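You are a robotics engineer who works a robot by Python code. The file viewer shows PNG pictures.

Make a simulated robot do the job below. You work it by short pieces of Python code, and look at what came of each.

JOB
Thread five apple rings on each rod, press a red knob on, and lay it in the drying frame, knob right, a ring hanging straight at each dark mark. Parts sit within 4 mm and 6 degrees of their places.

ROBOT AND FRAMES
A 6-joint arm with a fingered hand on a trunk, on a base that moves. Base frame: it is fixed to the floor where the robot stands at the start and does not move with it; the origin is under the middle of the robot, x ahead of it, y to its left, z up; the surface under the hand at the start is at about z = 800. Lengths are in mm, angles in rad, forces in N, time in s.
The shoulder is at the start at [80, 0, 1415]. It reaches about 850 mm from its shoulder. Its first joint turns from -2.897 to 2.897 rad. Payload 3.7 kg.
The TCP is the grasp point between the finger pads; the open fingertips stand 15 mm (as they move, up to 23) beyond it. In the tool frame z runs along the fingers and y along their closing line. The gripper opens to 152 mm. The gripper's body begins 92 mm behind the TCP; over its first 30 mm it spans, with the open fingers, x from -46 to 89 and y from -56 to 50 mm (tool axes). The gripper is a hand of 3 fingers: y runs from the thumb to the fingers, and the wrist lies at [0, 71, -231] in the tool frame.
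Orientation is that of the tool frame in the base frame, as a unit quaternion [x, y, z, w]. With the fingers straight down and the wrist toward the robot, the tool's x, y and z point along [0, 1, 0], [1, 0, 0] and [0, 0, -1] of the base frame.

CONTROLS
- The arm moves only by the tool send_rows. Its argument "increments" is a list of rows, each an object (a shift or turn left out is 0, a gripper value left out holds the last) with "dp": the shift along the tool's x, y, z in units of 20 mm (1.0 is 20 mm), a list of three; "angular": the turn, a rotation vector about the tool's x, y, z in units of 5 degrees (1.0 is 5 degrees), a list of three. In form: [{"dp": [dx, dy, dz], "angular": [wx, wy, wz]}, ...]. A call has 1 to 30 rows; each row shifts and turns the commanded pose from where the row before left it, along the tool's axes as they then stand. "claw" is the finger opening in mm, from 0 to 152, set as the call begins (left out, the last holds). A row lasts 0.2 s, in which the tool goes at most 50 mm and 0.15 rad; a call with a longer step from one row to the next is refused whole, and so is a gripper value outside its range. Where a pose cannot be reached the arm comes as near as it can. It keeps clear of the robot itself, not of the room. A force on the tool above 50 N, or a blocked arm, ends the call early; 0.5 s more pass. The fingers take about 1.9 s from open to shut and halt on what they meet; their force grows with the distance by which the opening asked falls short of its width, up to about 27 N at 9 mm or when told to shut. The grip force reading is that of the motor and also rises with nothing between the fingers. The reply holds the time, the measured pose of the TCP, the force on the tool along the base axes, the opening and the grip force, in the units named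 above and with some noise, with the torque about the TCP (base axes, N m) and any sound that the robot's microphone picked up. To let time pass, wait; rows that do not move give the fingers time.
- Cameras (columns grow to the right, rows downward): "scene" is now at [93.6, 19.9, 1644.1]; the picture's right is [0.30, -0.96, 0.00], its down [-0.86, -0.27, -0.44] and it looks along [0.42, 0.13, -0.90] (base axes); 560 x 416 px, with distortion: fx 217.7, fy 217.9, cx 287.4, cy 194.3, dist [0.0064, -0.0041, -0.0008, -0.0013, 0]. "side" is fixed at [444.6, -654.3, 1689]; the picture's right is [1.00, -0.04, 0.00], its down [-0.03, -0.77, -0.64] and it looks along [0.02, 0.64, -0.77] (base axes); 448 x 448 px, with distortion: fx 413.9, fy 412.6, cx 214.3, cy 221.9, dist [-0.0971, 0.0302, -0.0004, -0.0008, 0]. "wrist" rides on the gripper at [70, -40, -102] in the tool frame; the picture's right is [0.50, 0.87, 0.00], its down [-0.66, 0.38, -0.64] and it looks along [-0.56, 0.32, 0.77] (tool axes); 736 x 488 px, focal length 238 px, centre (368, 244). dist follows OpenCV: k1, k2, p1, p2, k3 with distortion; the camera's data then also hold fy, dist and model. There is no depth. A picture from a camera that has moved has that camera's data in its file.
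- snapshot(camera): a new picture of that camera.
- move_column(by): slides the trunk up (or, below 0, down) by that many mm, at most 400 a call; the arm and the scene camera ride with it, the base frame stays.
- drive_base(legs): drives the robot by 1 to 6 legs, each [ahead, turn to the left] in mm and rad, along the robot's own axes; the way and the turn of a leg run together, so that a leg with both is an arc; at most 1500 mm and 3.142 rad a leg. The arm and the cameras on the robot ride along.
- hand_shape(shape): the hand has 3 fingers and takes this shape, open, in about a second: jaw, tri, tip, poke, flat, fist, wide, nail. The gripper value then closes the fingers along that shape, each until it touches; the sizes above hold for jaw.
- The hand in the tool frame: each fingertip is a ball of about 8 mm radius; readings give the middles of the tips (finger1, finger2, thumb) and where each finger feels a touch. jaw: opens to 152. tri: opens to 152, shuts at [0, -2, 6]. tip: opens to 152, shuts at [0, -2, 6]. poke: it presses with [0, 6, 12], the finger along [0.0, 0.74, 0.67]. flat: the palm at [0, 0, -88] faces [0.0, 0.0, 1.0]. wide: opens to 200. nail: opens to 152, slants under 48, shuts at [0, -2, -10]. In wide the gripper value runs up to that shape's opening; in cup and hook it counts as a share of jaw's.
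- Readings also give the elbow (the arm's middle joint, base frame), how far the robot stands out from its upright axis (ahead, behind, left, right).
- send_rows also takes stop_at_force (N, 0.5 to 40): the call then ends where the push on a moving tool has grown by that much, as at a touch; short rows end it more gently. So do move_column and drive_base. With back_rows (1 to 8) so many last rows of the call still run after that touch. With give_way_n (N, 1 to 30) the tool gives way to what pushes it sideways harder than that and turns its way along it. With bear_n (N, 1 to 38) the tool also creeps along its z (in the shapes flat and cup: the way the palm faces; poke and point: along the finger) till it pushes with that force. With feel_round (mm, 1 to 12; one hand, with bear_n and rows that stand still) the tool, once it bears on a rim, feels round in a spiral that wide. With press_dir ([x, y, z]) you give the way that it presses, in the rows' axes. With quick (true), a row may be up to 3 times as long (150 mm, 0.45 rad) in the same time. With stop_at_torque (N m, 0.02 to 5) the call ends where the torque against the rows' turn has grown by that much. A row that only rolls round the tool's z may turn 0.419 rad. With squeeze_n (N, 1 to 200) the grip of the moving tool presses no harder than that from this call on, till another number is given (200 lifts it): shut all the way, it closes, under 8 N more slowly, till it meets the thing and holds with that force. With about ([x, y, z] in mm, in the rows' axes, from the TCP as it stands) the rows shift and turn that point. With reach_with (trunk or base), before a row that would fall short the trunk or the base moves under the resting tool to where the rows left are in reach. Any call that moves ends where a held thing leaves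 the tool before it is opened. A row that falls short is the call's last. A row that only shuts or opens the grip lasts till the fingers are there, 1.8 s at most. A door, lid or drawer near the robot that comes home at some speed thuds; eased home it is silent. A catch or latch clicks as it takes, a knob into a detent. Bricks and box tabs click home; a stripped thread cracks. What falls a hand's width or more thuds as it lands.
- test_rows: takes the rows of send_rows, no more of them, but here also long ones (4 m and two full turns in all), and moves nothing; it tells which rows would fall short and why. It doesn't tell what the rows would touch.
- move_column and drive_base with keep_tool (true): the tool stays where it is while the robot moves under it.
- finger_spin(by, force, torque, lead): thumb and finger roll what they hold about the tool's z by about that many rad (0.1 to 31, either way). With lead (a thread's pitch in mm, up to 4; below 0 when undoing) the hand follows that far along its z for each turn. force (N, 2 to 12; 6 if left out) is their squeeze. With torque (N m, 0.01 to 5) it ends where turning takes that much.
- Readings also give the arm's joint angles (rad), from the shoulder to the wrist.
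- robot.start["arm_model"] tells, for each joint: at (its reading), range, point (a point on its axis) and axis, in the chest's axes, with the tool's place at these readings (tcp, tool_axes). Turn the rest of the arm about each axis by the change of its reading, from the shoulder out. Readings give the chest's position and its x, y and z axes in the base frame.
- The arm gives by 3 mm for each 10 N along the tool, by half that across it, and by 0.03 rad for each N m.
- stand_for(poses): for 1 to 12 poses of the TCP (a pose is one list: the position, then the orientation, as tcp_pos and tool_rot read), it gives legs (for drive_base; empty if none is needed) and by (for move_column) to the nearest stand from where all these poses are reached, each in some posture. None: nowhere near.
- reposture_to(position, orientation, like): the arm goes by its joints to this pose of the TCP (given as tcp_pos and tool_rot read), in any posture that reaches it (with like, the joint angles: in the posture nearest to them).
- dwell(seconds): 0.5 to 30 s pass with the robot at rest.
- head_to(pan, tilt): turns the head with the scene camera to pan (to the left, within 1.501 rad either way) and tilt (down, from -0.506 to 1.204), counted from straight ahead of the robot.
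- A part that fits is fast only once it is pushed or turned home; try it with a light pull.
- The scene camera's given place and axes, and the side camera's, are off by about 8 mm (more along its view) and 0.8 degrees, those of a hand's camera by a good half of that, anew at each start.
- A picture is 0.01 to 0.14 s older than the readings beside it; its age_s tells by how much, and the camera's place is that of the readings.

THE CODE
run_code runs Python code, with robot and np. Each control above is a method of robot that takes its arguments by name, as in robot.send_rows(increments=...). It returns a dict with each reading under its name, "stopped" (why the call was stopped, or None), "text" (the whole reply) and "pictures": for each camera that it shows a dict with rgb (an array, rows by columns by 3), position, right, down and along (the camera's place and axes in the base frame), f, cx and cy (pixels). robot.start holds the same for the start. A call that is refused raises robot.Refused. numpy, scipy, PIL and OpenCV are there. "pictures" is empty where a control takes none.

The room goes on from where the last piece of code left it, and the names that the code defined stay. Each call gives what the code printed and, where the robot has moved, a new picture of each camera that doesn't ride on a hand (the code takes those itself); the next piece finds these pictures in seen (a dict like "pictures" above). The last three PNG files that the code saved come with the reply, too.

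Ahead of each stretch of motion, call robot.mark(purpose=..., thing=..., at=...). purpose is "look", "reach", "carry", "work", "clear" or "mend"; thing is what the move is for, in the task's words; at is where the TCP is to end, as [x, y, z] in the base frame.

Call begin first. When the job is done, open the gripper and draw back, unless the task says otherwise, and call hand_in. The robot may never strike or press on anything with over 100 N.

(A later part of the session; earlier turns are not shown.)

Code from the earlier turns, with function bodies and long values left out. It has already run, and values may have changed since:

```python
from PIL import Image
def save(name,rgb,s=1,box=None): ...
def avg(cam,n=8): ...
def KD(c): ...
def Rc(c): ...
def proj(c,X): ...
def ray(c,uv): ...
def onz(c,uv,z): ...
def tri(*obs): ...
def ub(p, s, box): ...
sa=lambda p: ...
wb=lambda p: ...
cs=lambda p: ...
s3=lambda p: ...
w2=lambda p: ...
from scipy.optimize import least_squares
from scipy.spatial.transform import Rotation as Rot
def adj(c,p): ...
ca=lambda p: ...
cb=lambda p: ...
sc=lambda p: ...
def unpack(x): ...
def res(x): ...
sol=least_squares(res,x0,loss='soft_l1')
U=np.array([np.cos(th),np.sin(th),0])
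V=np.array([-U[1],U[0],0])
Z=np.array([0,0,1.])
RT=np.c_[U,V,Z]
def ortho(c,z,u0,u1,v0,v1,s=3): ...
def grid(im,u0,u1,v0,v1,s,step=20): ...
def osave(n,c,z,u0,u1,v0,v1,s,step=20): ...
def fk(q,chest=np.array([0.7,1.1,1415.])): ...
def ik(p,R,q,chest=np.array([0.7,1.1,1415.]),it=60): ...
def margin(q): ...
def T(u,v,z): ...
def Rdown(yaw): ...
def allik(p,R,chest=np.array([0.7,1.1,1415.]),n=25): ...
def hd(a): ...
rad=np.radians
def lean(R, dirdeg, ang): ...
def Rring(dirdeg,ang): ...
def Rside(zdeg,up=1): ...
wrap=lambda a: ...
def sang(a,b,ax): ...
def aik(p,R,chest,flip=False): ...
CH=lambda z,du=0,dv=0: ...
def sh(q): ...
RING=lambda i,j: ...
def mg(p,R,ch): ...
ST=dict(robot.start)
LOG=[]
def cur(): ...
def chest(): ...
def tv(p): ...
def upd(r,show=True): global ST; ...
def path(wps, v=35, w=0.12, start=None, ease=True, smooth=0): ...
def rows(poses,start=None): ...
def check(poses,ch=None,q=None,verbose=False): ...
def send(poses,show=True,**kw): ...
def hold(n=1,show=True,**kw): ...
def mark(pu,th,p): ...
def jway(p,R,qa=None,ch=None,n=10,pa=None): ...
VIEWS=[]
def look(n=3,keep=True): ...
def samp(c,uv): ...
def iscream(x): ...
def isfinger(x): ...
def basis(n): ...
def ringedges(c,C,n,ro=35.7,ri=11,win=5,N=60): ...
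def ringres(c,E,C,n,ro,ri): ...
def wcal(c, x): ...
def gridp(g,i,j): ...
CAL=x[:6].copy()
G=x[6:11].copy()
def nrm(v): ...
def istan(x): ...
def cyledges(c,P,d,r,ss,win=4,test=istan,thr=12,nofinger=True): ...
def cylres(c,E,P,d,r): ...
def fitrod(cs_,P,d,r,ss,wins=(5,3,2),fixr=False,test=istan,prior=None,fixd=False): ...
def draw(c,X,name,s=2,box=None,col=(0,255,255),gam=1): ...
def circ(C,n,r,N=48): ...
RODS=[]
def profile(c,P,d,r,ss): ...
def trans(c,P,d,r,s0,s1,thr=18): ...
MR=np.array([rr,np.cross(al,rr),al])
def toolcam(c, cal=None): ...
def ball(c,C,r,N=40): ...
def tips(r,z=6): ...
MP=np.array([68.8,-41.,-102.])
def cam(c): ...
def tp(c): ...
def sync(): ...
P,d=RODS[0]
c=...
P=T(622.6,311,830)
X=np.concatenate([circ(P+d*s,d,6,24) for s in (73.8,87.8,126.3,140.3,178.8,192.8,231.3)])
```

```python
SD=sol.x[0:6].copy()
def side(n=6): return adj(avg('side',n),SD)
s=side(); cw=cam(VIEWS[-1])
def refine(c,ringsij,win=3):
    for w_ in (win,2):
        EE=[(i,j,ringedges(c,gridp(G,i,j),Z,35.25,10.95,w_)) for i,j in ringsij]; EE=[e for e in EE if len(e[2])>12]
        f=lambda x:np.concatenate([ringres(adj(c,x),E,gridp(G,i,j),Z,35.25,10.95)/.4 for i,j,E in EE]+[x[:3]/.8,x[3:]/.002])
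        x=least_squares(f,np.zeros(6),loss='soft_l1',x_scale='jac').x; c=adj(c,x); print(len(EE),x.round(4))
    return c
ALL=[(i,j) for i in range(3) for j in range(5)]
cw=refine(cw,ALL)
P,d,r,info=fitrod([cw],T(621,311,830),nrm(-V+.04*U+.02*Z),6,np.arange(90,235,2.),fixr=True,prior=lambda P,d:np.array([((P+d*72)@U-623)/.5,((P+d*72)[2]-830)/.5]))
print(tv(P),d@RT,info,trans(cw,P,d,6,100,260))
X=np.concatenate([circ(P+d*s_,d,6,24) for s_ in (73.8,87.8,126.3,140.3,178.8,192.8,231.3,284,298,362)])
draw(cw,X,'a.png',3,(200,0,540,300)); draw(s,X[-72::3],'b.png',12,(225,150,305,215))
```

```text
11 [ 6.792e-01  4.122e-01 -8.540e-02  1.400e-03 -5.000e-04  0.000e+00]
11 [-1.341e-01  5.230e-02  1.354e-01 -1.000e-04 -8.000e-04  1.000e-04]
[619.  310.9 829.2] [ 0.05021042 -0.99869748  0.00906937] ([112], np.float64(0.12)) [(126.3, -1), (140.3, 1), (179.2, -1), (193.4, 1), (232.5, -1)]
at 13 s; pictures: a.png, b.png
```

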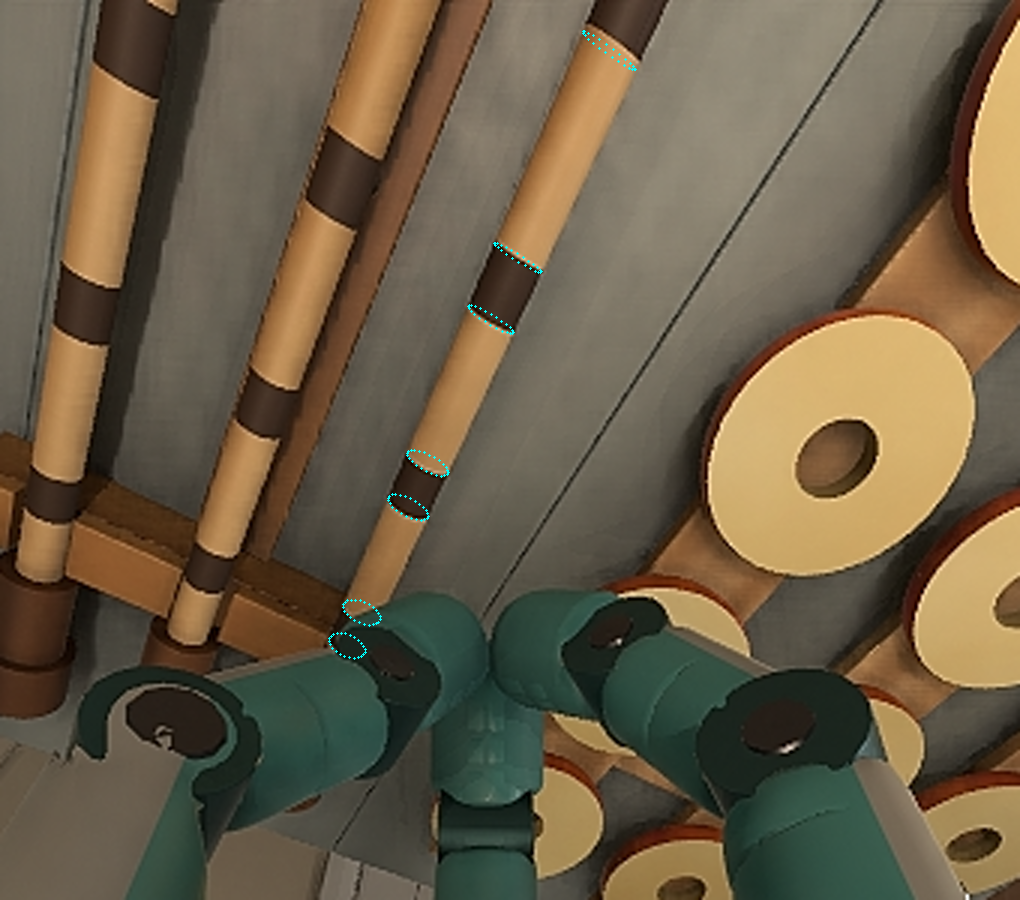

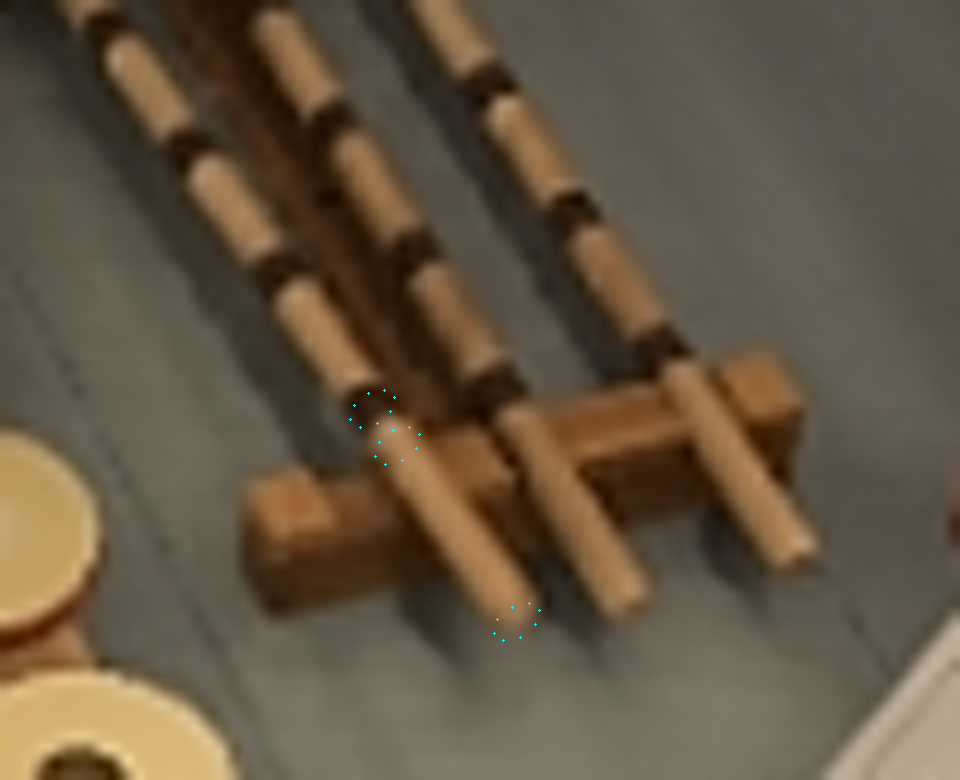

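```python
def cur2():
    p,R=cur(); p2,R2=sync(); return (p+p2)/2,Rot.from_matrix([R,R2]).mean().as_matrix()
def go(wps,v=35,w=.12,smooth=0,show=True,**kw):
    st=cur2(); ps=path(wps,v,w,start=st,smooth=smooth); rw=rows(ps,st)
    for i in range(0,len(rw),30):
        r=upd(robot.send_rows(increments=rw[i:i+30],**kw),show)
        if r.get('stopped'): break
    return r
d=nrm(-V+.051*U+.0245*Z); Pg=T(626.3,171,829.5)
z_=nrm(-Z+d*d[2]); Rg=np.c_[d,np.cross(z_,d),z_]; pg=Pg-Rg@np.array([0,-5.5,-1])
mark('mend','front rod',pg)
go([(pg+30*Z,Rg),(pg,Rg)],v=20,claw=33)
c=look(); print(tv(tp(c)[0]),tv(pg))
r=hold(1,claw=0); print(ST['fingertips'])
c=look(); draw(cam(c),None,'a.png',4,(240,100,500,340),gam=.7)
```

```text
t 14.7 stop: None tcp [621.4 171.7 827.3] F [0.1, 0.1, 0.5] gap 33.5 gf 0.0 q [-0.68  0.71  0.98 -0.27 -1.04 -2.75] cz 1299.7
   > joints allow a turn about the tool's z of: [0.873, -0.175]
[620.7 170.2 829.3] [620.8 170.7 828.5]
t 16.2 stop: None tcp [621.3 171.7 827.2] F [0.7, 0.4, -1.2] gap 3.4 gf 8.5 q [-0.68  0.71  0.98 -0.27 -1.04 -2.75] cz 1299.7
   > mean force: [-0.1, -0.01, -0.1]
   > touch: [-, -, [0.0, -10.5, -1.8]]
   > joints allow a turn about the tool's z of: [0.873, -0.175]
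[[8.5, 4.4, 6.9], [-7.1, 3.9, 6.6], [0.2, -14.4, 6.9]]
at 16 s; pictures: scene, side, a.png
```

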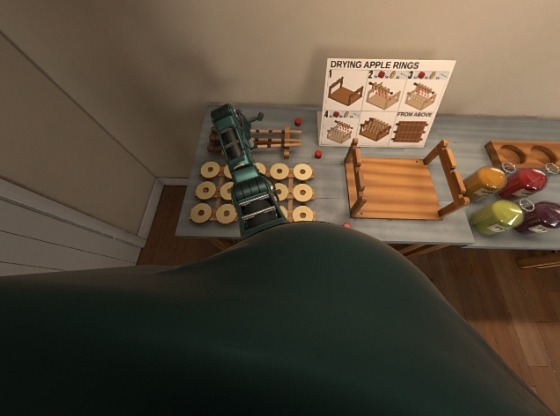

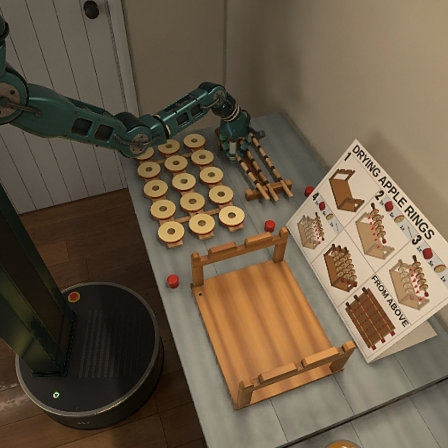

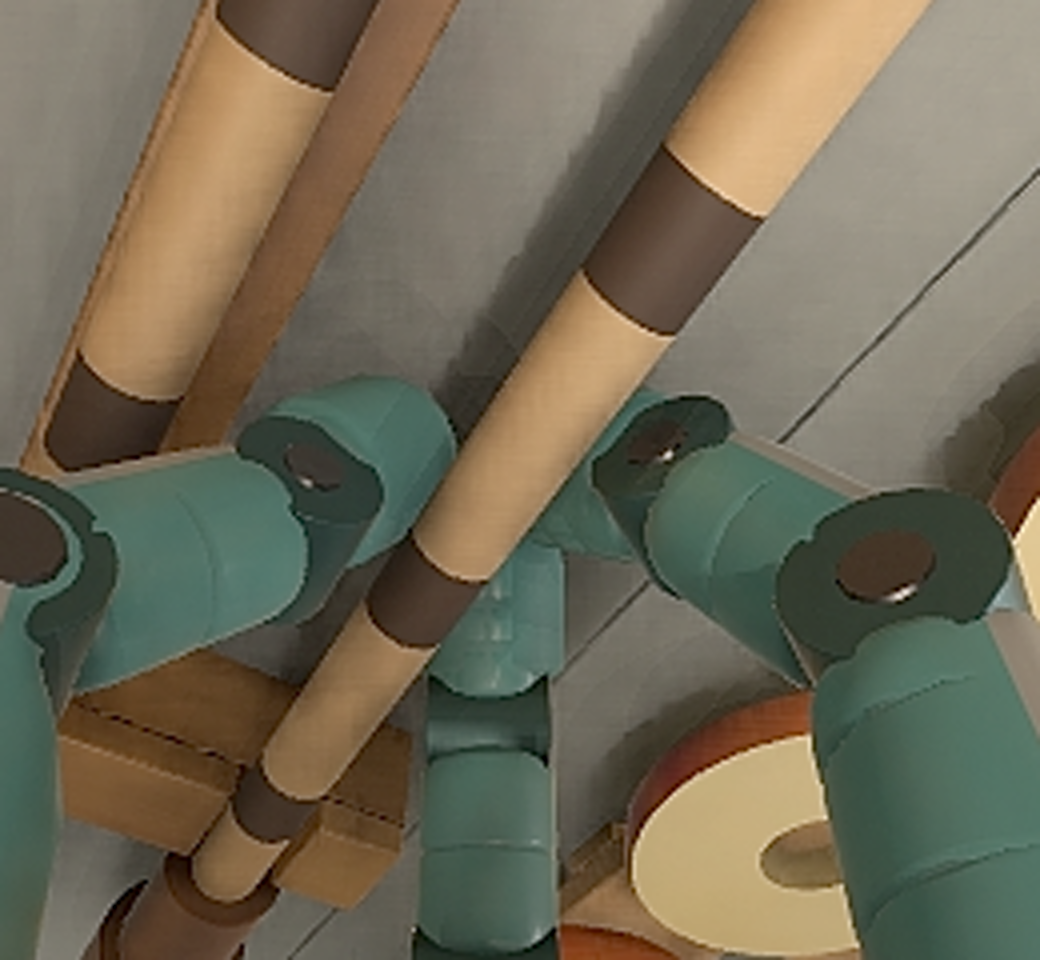

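```python
upd(robot.dwell(seconds=.5)); print(ST['fingertips'])
c=look(); ct=toolcam(c)
def rodinhand(c,s0,y=-5,z=0,ss=None,dirn=(1,0,0)):
    ct=toolcam(c); d=nrm(dirn); P=np.array([0,y,z])-s0*d
    P,d,r,info=fitrod([ct],P,d,6,np.arange(s0-70,s0+110,1.5) if ss is None else ss,fixr=True)
    return ct,P,d,info
ct,P,d,info=rodinhand(c,140,-5,-4); print((P+140*d).round(1),d.round(4),info,trans(ct,P,d,6,60,260))
```

```text
t 16.7 stop: None tcp [621.3 171.9 827. ] F [-0.9, 0.3, -0.4] gap 4.5 gf 26.5 q [-0.68  0.71  0.98 -0.28 -1.04 -2.75] cz 1299.7
   > mean force: [-0.23, 0.47, -0.11]
   > touch: [[21.4, 3.9, -12.9], -, -]
[[4.9, 2.6, 4.6], [-4.8, 3.0, 5.1], [0.5, -6.6, 3.5]]
[ -3.   -3.1 -15.2] [ 0.9937  0.0444 -0.1033] ([112], np.float64(0.05)) [(78.5, -1), (92.1, 1), (130.2, -1), (144.1, 1), (182.1, -1), (196.1, 1), (234.2, -1)]
at 17 s; pictures: scene, side
```

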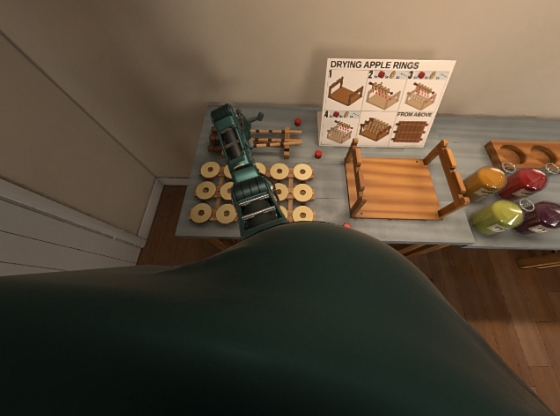

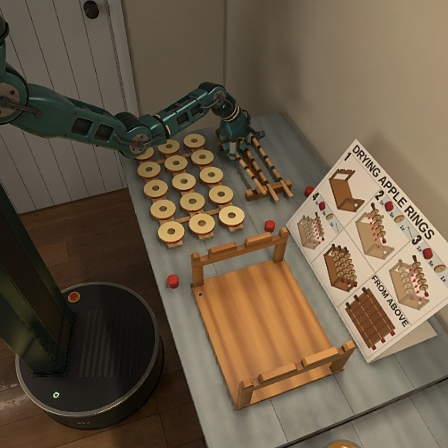

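```python
a=draw(cam(c),None,None,3,(170,90,570,480),gam=.7); Image.fromarray(a).save('a.png')
s=side(); draw(s,None,'b.png',10,(195,90,305,215),gam=.7)
```

```text
at 17 s; pictures: a.png, b.png
```

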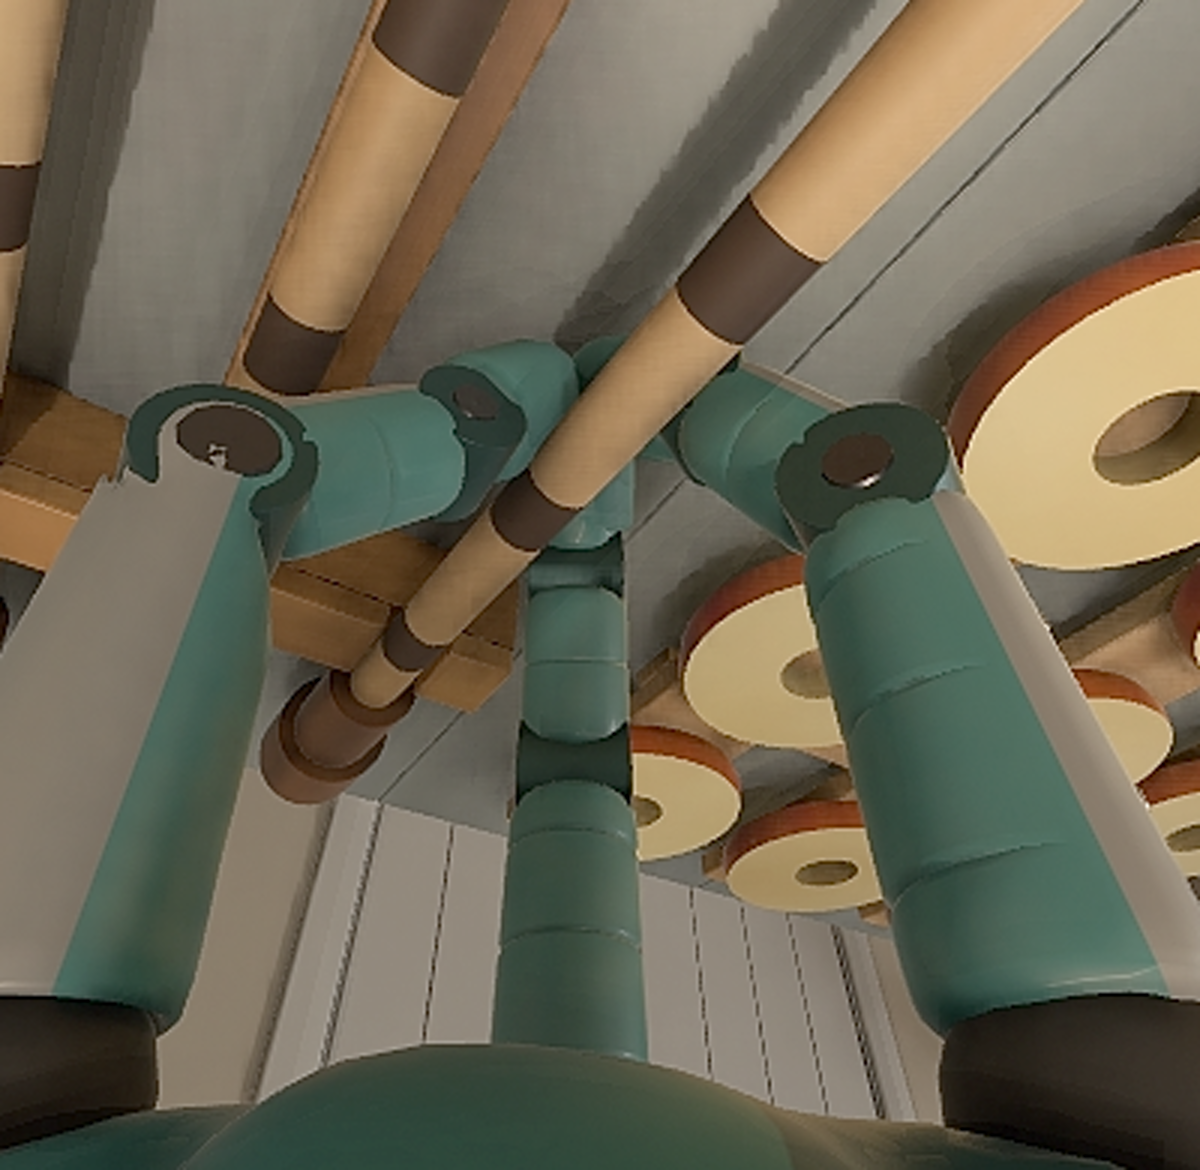

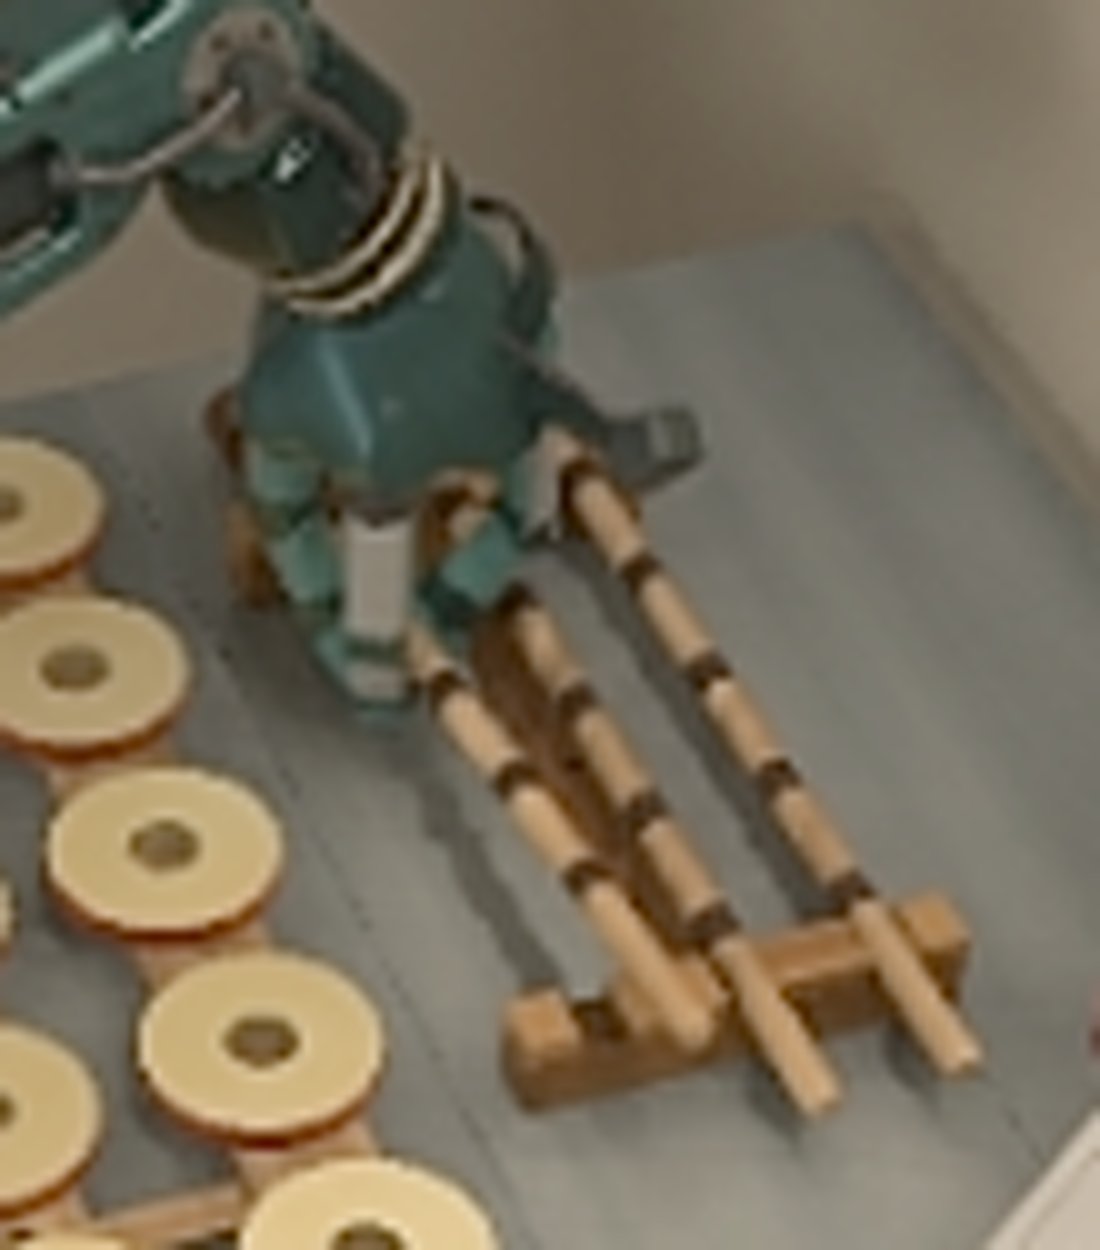

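```python
MK=np.array([73.7+52.55*k+o for k in range(5) for o in(0,14)])
def markedges(c,P,d,r=6,win=6,marks=None):
    out=[]; d=nrm(d)
    for m,s0 in enumerate(MK):
        if marks is not None and m//2 not in marks: continue
        Q=P+d*s0; v=c['position']-Q
        if -v@c['along']<25: continue
        e=nrm(v-d*(v@d)); n=np.cross(d,e); sg=1 if m%2 else -1
        for a in rad([-40,-20,0,20,40]):
            o=r*(np.cos(a)*e+np.sin(a)*n); t=np.linspace(-win,win,81); uv=proj(c,Q+o+sg*t[:,None]*d); x=samp(c,uv)
            if x.min()<0 or isfinger(x).any(): continue
            step=np.linalg.norm(uv[-1]-uv[0])/80; k=max(1,int(round(.8/step)))
            if k>20: continue
            if not istan(x[-2]) or x[1,0]>.7*x[-2,0]: continue
            g_=x[2*k:,0]-x[:-2*k,0]; i=np.argmax(g_); lo=max(0,i-k); hi=min(len(g_),i+k+1); wv=np.clip(g_[lo:hi]-.5*g_[i],0,None); ii=(np.arange(lo,hi)*wv).sum()/wv.sum()+k
            out.append((*[np.interp(ii,np.arange(81),uv[:,j]) for j in(0,1)],s0,*o))
    return np.array(out).reshape(-1,6)
def markres(c,M,P,d,r=6):
    X=P+M[:,2:3]*d+M[:,3:6]; tg=np.cross(d,M[:,3:6]); u0=proj(c,X); u1=proj(c,X+.02*tg)-u0; u1/=np.linalg.norm(u1,axis=1,keepdims=True); dd=M[:,:2]-u0
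    return dd[:,0]*u1[:,1]-dd[:,1]*u1[:,0]
def rodpose(cs_,P,d,ss=np.arange(56,358,2.),wins=(5,3,2),prior=None,marks=None,r=6.):
    d=nrm(d)
    for win in wins:
        EE=[cyledges(c,P,d,r,ss,win) for c in cs_]; MM=[markedges(c,P,d,r,min(6.5,win*1.6),marks) for c in cs_]; a,b=basis(d)
        def f(x):
            P_=P+150*d+x[:3]; d_=nrm(d+x[3]*a+x[4]*b); P_=P_-150*d_
            return np.concatenate([cylres(c,E,P_,d_,r)/.4 for c,E in zip(cs_,EE) if len(E)]+[markres(c,M,P_,d_)/.25 for c,M in zip(cs_,MM) if len(M)]+[x[:3]/20,x[3:]/.2]+([prior(P_,d_)] if prior else []))
        s=least_squares(f,np.zeros(5),loss='cauchy' if win<4 else 'soft_l1',x_scale='jac'); x=s.x; P=P+150*d+x[:3]; d=nrm(d+x[3]*a+x[4]*b); P=P-150*d
    return P,d,([len(E) for E in EE],[len(M) for M in MM],round(float(np.median(np.abs(s.fun))*.4),2))
for k,(y,z,dd) in {4:(-2.6,4,(1,0,0)),5:(-5,6,(1,0,0)),7:(-5,-2,(1,0,0)),8:(-5,-4,(1,0,0))}.items():
    ct=toolcam(VIEWS[k]); P,d,info=rodpose([ct],np.array([-140,y,z]),dd); s0=-P[0]/d[0]
    print(k,round(s0,1),(P+s0*d).round(1),d.round(3),info,VIEWS[k]['tips'].tolist())
```

```text
4 140.0 [ 0.  -3.1  4.6] [1.    0.    0.001] ([128], [35], 0.1) [[24.2, 13.8, 5.2], [-24.0, 13.9, 6.4], [-0.1, -27.5, 5.8]]
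5 139.7 [ 0.  -5.   4.2] [ 1.     0.003 -0.   ] ([115], [35], 0.08) [[14.3, 9.2, 6.0], [-14.1, 8.6, 6.8], [-0.5, -18.1, 7.0]]
7 139.3 [ 0.  -5.1 -5.7] [1.    0.004 0.   ] ([123], [34], 0.11) [[22.0, 11.4, 6.2], [-20.7, 12.1, 5.9], [0.3, -25.1, 5.6]]
8 139.2 [ 0.  -5.2 -7.4] [ 1.     0.004 -0.022] ([107], [33], 0.12) [[8.5, 4.4, 6.9], [-7.1, 3.9, 6.6], [0.2, -14.4, 6.9]]
at 17 s; pictures: none, as the robot has not moved
```

```python
hold(1,claw=14); hold(1,claw=33)
c=look(); ct=toolcam(c); P,d,info=rodpose([ct],np.array([-140,-3,-5]),(1,0.02,0),wins=(8,5,3,2)); s0=-P[0]/d[0]; print(round(s0,1),(P+s0*d).round(1),d.round(3),info)
draw(ct,np.concatenate([circ(P+d*s_,d,6,24) for s_ in MK[:7]]),'a.png',3,(200,60,540,340))
draw(side(),None,'b.png',10,(195,90,305,215),gam=.7)
```

```text
t 17.6 stop: None tcp [621.4 171.8 827.1] F [0.9, 0.3, -0.2] gap 13.7 gf 0.0 q [-0.68  0.71  0.98 -0.27 -1.04 -2.75] cz 1299.7
   > mean force: [0.0, -0.24, -0.34]
   > joints allow a turn about the tool's z of: [0.873, -0.175]
t 18.4 stop: None tcp [621.3 171.8 827.2] F [0.7, 0.0, 0.3] gap 32.9 gf 0.1 q [-0.68  0.71  0.98 -0.27 -1.04 -2.75] cz 1299.7
   > mean force: [-0.21, 0.07, -0.1]
   > joints allow a turn about the tool's z of: [0.873, -0.175]
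141.9 [ 0.  -3.5 -5.4] [ 1.    0.01 -0.  ] ([122], [35], 0.11)
at 18 s; pictures: scene, side, a.png, b.png
```

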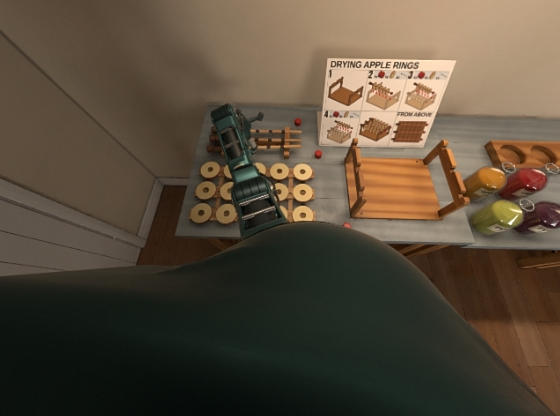

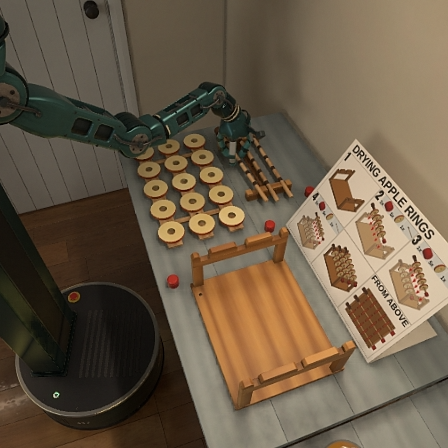

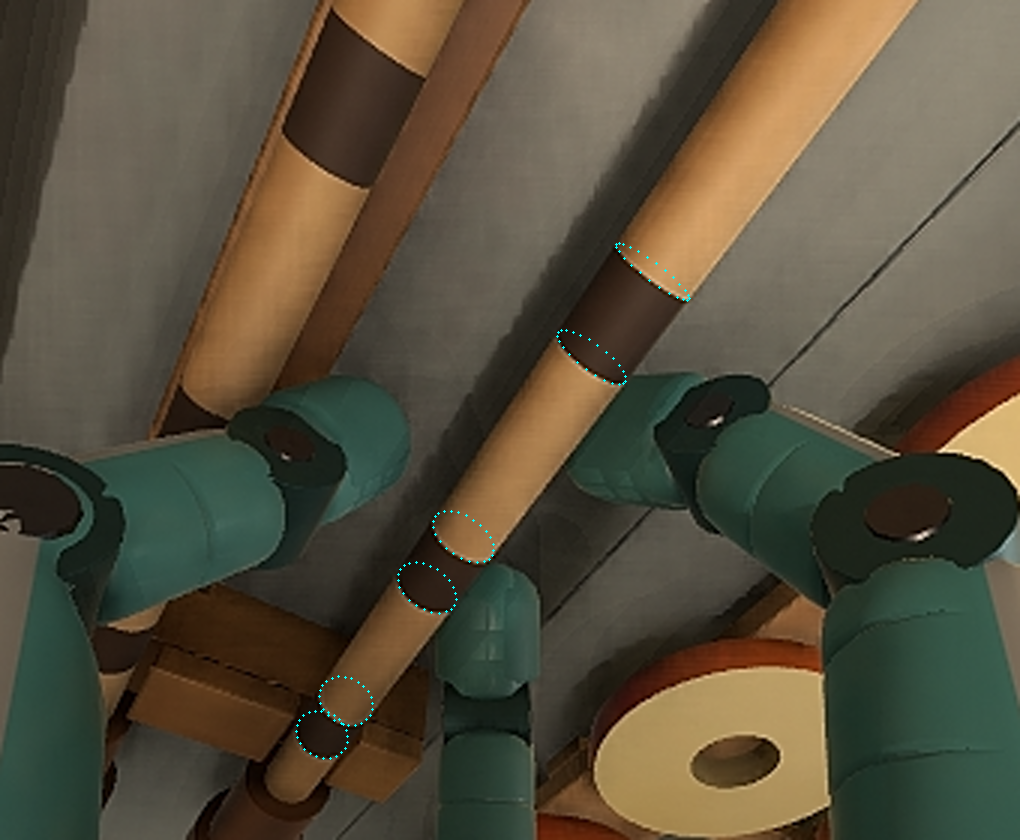

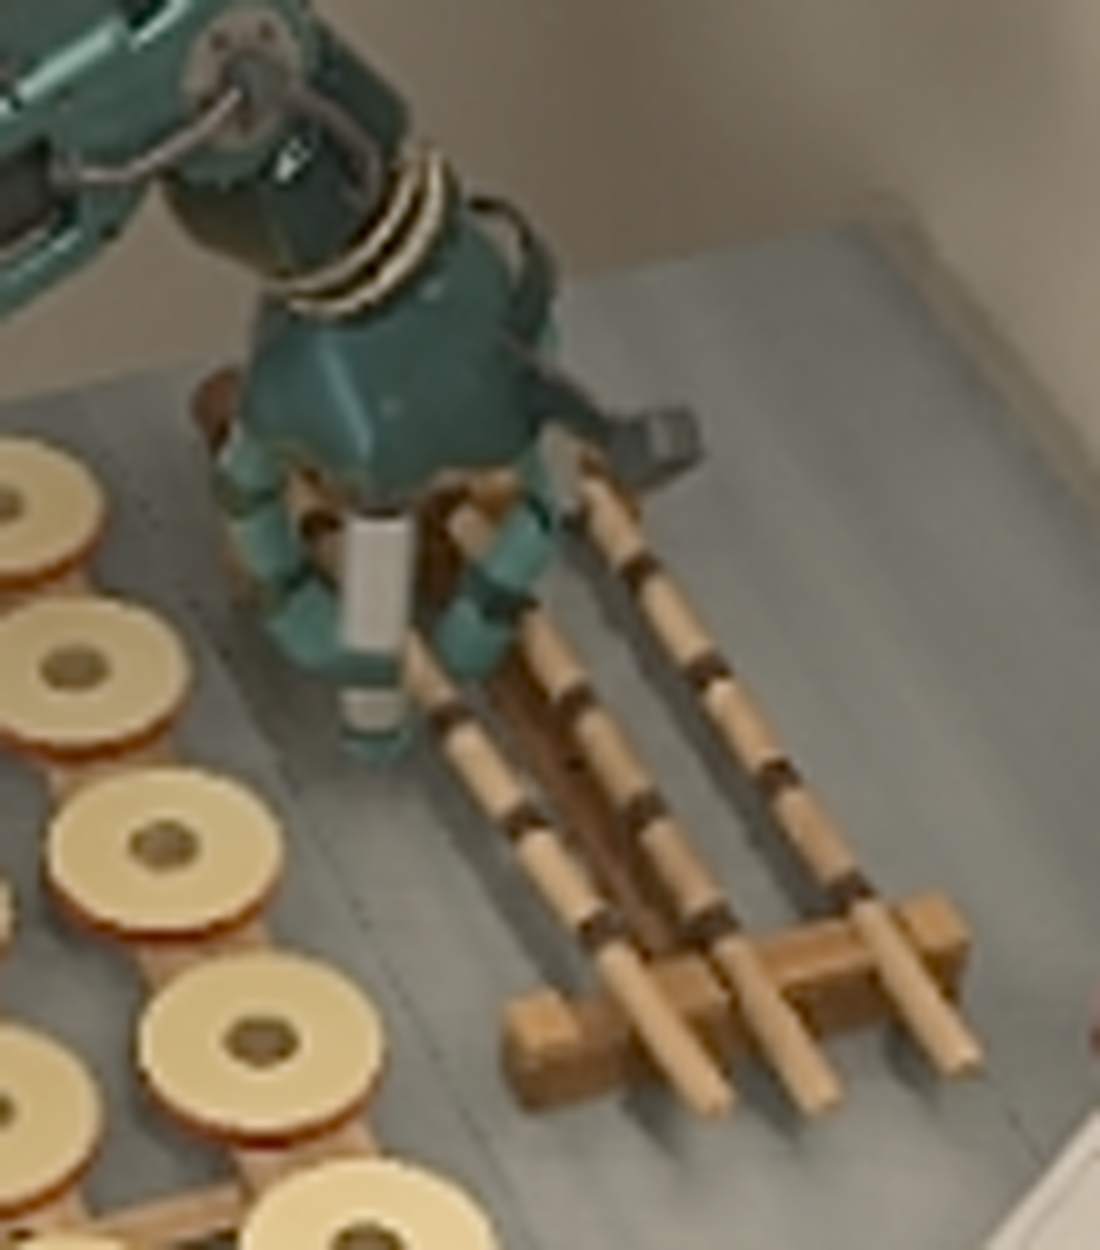

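```python
def rel(dp=(0,0,0),rv=(0,0,0),n=1,show=True,**kw):
    return upd(robot.send_rows(increments=[{'dp':(np.array(dp,float)/20/n).tolist(),'angular':(np.array(rv,float)/rad(5)/n).tolist()}]*n,**kw),show)
def inhand(P=None,d=None,wins=(6,4,2),name=None,marks=None,ss=np.arange(56,358,2.)):
    global HP,HD
    c=look(); ct=toolcam(c); HP,HD,info=rodpose([ct],HP if P is None else np.array(P,float),HD if d is None else d,wins=wins,marks=marks,ss=ss); s0=-HP[0]/HD[0]
    print('rod in hand: s',round(s0,1),(HP+s0*HD).round(1),HD.round(4),info)
    if name: draw(ct,np.concatenate([circ(HP+HD*s_,HD,6,24) for s_ in MK]+[circ(HP,HD,14,30),circ(HP+22*HD,HD,14,30)]),name,2)
    return c
rel((0,1.2,-8.2),(0,0,.01),n=2)
inhand((-142,-4.7,2.8),(1,0,0))
hold(1,claw=0,squeeze_n=10); print(ST['fingertips'])
upd(robot.dwell(seconds=.6)); print(ST['fingertips']); inhand(name='a.png');
```

```text
t 19.3 stop: None tcp [618.1 170.5 836.9] F [-1.2, -0.5, 0.1] gap 33.0 gf 0.0 q [-0.68  0.7   1.02 -0.28 -1.08 -2.75] cz 1299.7
   > joints allow a turn about the tool's z of: [0.873, -0.175]
rod in hand: s 142.0 [ 0.  -5.1  3. ] [ 1.e+00  5.e-04 -7.e-04] ([130], [35], 0.1)
t 20.6 stop: None tcp [618.3 170.7 837.3] F [0.2, -0.1, -0.5] gap 15.2 gf 10.1 q [-0.68  0.7   1.02 -0.28 -1.08 -2.75] cz 1299.7
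   > mean force: [-0.11, -0.19, 0.07]
   > touch: [[15.0, 1.4, 5.9], [-12.5, 1.2, 7.7], [-0.6, -11.1, 6.7]]
   > joints allow a turn about the tool's z of: [0.873, -0.175]
[[15.2, 9.1, 6.0], [-12.3, 7.4, 7.2], [-0.5, -17.9, 6.5]]
t 21.2 stop: None tcp [618.2 170.6 837. ] F [-0.6, 0.1, -0.1] gap 14.5 gf 9.7 q [-0.68  0.7   1.02 -0.28 -1.08 -2.75] cz 1299.7
   > mean force: [-0.1, 0.28, -0.13]
   > touch: [[7.7, -0.7, 4.4], [-9.5, -0.4, 4.2], [0.1, -12.7, 5.2]]
[[8.3, 5.2, 3.0], [-10.0, 4.6, 3.6], [-0.5, -17.9, 6.5]]
rod in hand: s 141.2 [ 0.  -7.   2.5] [ 9.999e-01 -1.010e-02  1.000e-04] ([112], [34], 0.11)
at 21 s; pictures: scene, side, a.png
```

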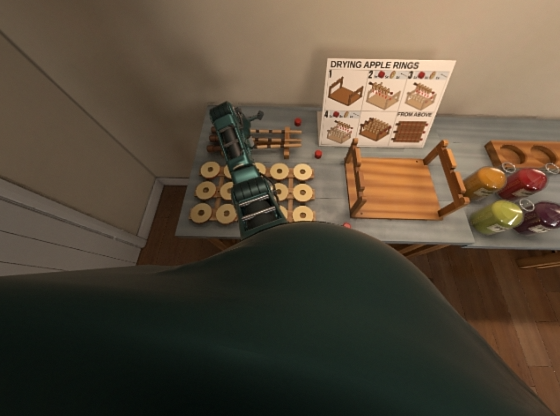

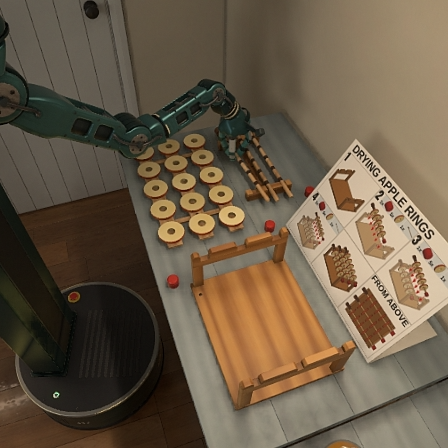

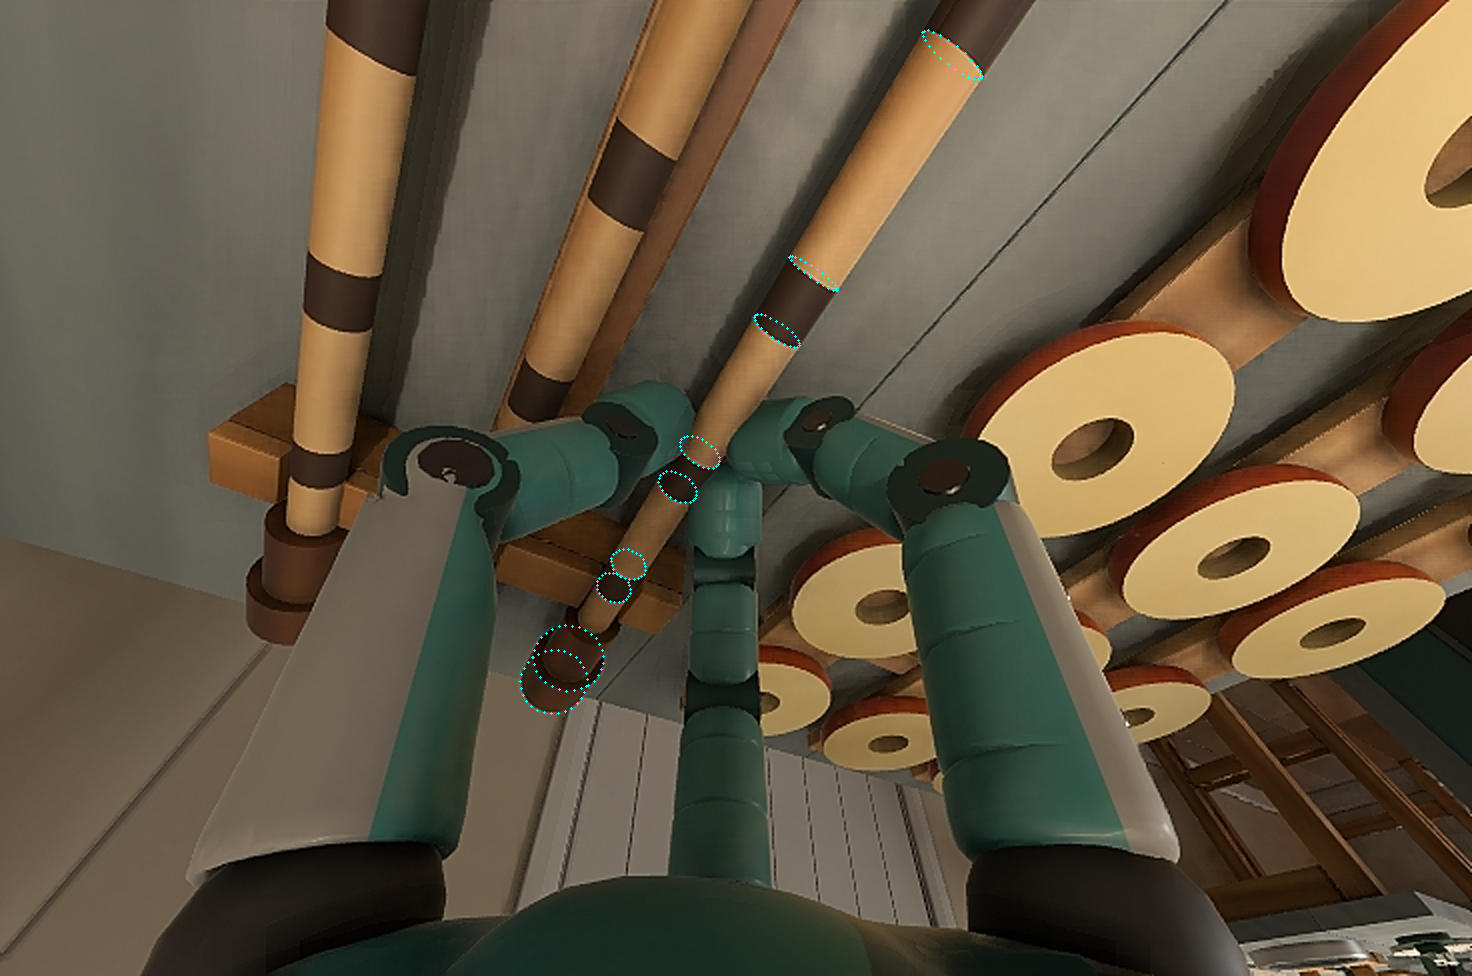

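```python
mark('carry','front rod',T(540,-145,940))
p,R=cur2(); go([(p+12*Z,R),(p+70*Z-12*U,R)],v=16); print(ST['fingertips'])
inhand(name='a.png');
```

```text
t 22.8 stop: None tcp [608.9 172.5 907.8] F [0.5, 0.6, -1.0] gap 14.5 gf 10.0 q [-0.7   0.7   1.29 -0.26 -1.34 -2.82] cz 1299.7
   > touch: [[8.0, -1.0, 3.1], [-8.7, -0.7, 4.9], [0.1, -12.5, 5.6]]
   > joints allow a turn about the tool's z of: [1.396, -0.175]
[[8.3, 5.2, 3.0], [-7.6, 4.7, 4.4], [-0.5, -17.9, 6.5]]
rod in hand: s 141.2 [ 0.  -7.5  2.4] [ 0.9995  0.0041 -0.0317] ([113], [34], 0.12)
at 23 s; pictures: scene, side, a.png
```

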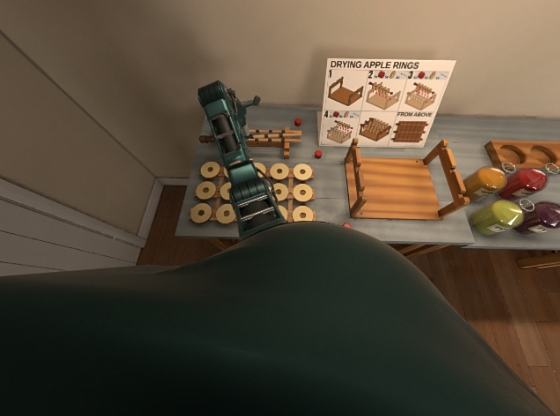

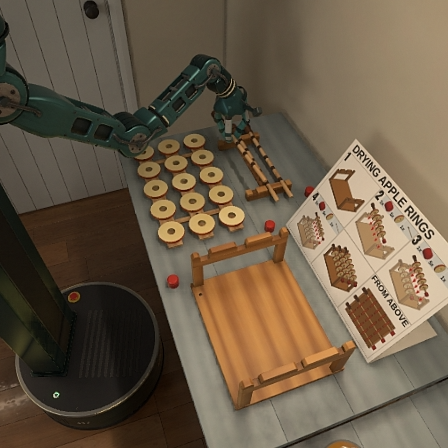

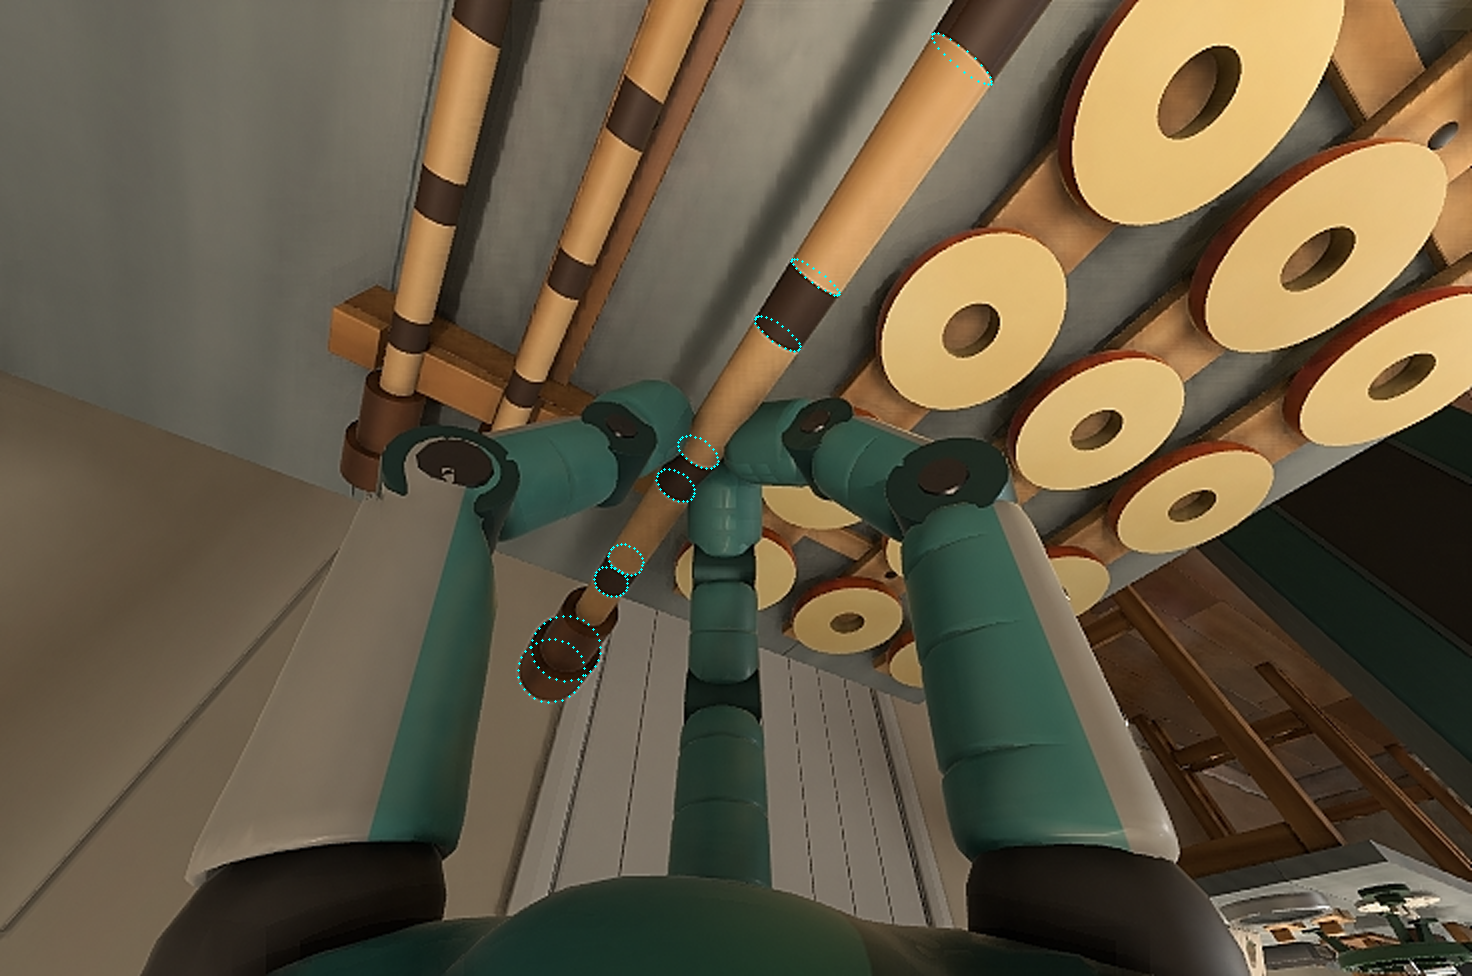

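```python
US,VS=610,100
for zd in(-70,-55,-40,-20,0,20,45):
    print(zd,[sh(aik(T(US,VS,945),Rside(zd),CH(cz))) for cz in(1200,1300,1400)])
for cz in(1380,1400,1420):
  for dd in(180,195,210):
    print(cz,dd,'top',sh(aik(T(US,VS,1190),Rring(dd,26),CH(cz))),'bot',sh(aik(T(US,VS,855),Rring(dd,26),CH(cz))))
  print('  press',[sh(aik(T(US,VS,1185),Rdown(rad(y)),CH(cz))) for y in (140,165,230)])
```

```text
-70 [([-0.97, 0.65, 1.03, -1.53, -1.21, 3.02], np.float64(-0.02)), None, None]
-55 [([-0.96, 0.43, 1.42, -1.36, -0.96, 2.79], np.float64(0.21)), ([-0.96, 0.45, 1.02, -1.65, -0.93, -3.01], np.float64(-0.01)), None]
-40 [([-0.9, 0.26, 1.69, -1.08, -0.71, 2.53], np.float64(0.48)), ([-0.9, 0.24, 1.34, -1.56, -0.61, 3.12], np.float64(-0.12)), ([-0.9, 0.39, 0.69, -2.16, -0.76, -2.39], np.float64(0.61))]
-20 [([-0.72, 0.1, 1.91, -0.19, -0.45, 1.74], np.float64(0.65)), ([-0.72, 0.07, 1.57, -0.88, -0.11, 2.45], np.float64(0.56)), ([-0.72, 0.16, 1.06, -2.91, -0.36, -1.79], np.float64(-0.04))]
0 [([-0.46, 0.06, 1.96, 0.93, -0.68, 0.77], np.float64(0.6)), ([-0.46, 0.02, 1.63, 1.44, -0.53, 0.15], np.float64(0.94)), ([-0.46, 0.11, 1.13, 2.08, -0.62, -0.61], np.float64(0.78))]
20 [([-0.22, 0.16, 1.84, 1.37, -1.16, 0.47], np.float64(0.73)), ([-0.22, 0.13, 1.5, 1.54, -1.12, 0.06], np.float64(0.89)), ([-0.22, 0.23, 0.96, 1.75, -1.15, -0.42], np.float64(0.86))]
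45 [([-0.07, 0.41, 1.46, 1.61, -1.69, 0.3], np.float64(0.32)), ([-0.07, 0.42, 1.06, 1.56, -1.7, -0.09], np.float64(0.31)), None]
1380 180 top ([-0.72, 0.83, 1.77, -0.93, -1.87, -2.16], np.float64(0.13)) bot ([-0.72, 0.45, 1.1, -0.96, -1.22, -1.32], np.float64(0.79))
1380 195 top ([-0.65, 0.79, 1.89, -0.69, -1.81, -2.32], np.float64(0.2)) bot ([-0.65, 0.36, 1.25, -0.83, -0.99, -1.6], np.float64(1.01))
1380 210 top ([-0.56, 0.76, 1.95, -0.4, -1.76, -2.48], np.float64(0.24)) bot ([-0.56, 0.31, 1.32, -0.58, -0.78, -1.96], np.float64(1.04))
  press [([-0.63, 1.04, 1.41, -0.64, -1.96, -2.5], np.float64(0.05)), ([-0.58, 0.99, 1.53, -0.36, -1.88, -2.81], np.float64(0.12)), ([-0.43, 1.0, 1.5, 0.47, -1.91, 2.7], np.float64(0.1))]
1400 180 top ([-0.72, 0.78, 1.77, -0.92, -1.84, -2.12], np.float64(0.16)) bot ([-0.72, 0.46, 1.0, -0.99, -1.17, -1.24], np.float64(0.84))
1400 195 top ([-0.65, 0.74, 1.89, -0.68, -1.77, -2.29], np.float64(0.24)) bot ([-0.65, 0.37, 1.16, -0.87, -0.94, -1.52], np.float64(1.07))
1400 210 top ([-0.56, 0.71, 1.95, -0.4, -1.72, -2.46], np.float64(0.29)) bot ([-0.56, 0.32, 1.23, -0.63, -0.72, -1.89], np.float64(1.11))
  press [([-0.63, 1.0, 1.41, -0.63, -1.93, -2.48], np.float64(0.08)), ([-0.58, 0.95, 1.54, -0.36, -1.85, -2.8], np.float64(0.16)), ([-0.43, 0.96, 1.5, 0.47, -1.87, 2.69], np.float64(0.13))]
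1420 180 top ([-0.72, 0.74, 1.77, -0.91, -1.81, -2.08], np.float64(0.19)) bot ([-0.72, 0.49, 0.88, -1.02, -1.11, -1.15], np.float64(0.84))
1420 195 top ([-0.65, 0.69, 1.88, -0.67, -1.73, -2.26], np.float64(0.28)) bot ([-0.65, 0.38, 1.05, -0.92, -0.88, -1.43], np.float64(1.02))
1420 210 top ([-0.56, 0.67, 1.94, -0.4, -1.67, -2.43], np.float64(0.34)) bot ([-0.56, 0.33, 1.13, -0.69, -0.65, -1.81], np.float64(1.1))
  press [([-0.63, 0.96, 1.41, -0.62, -1.9, -2.46], np.float64(0.11)), ([-0.58, 0.91, 1.54, -0.36, -1.81, -2.79], np.float64(0.2)), ([-0.43, 0.92, 1.5, 0.46, -1.84, 2.67], np.float64(0.17))]
at 23 s; pictures: none, as the robot has not moved
```

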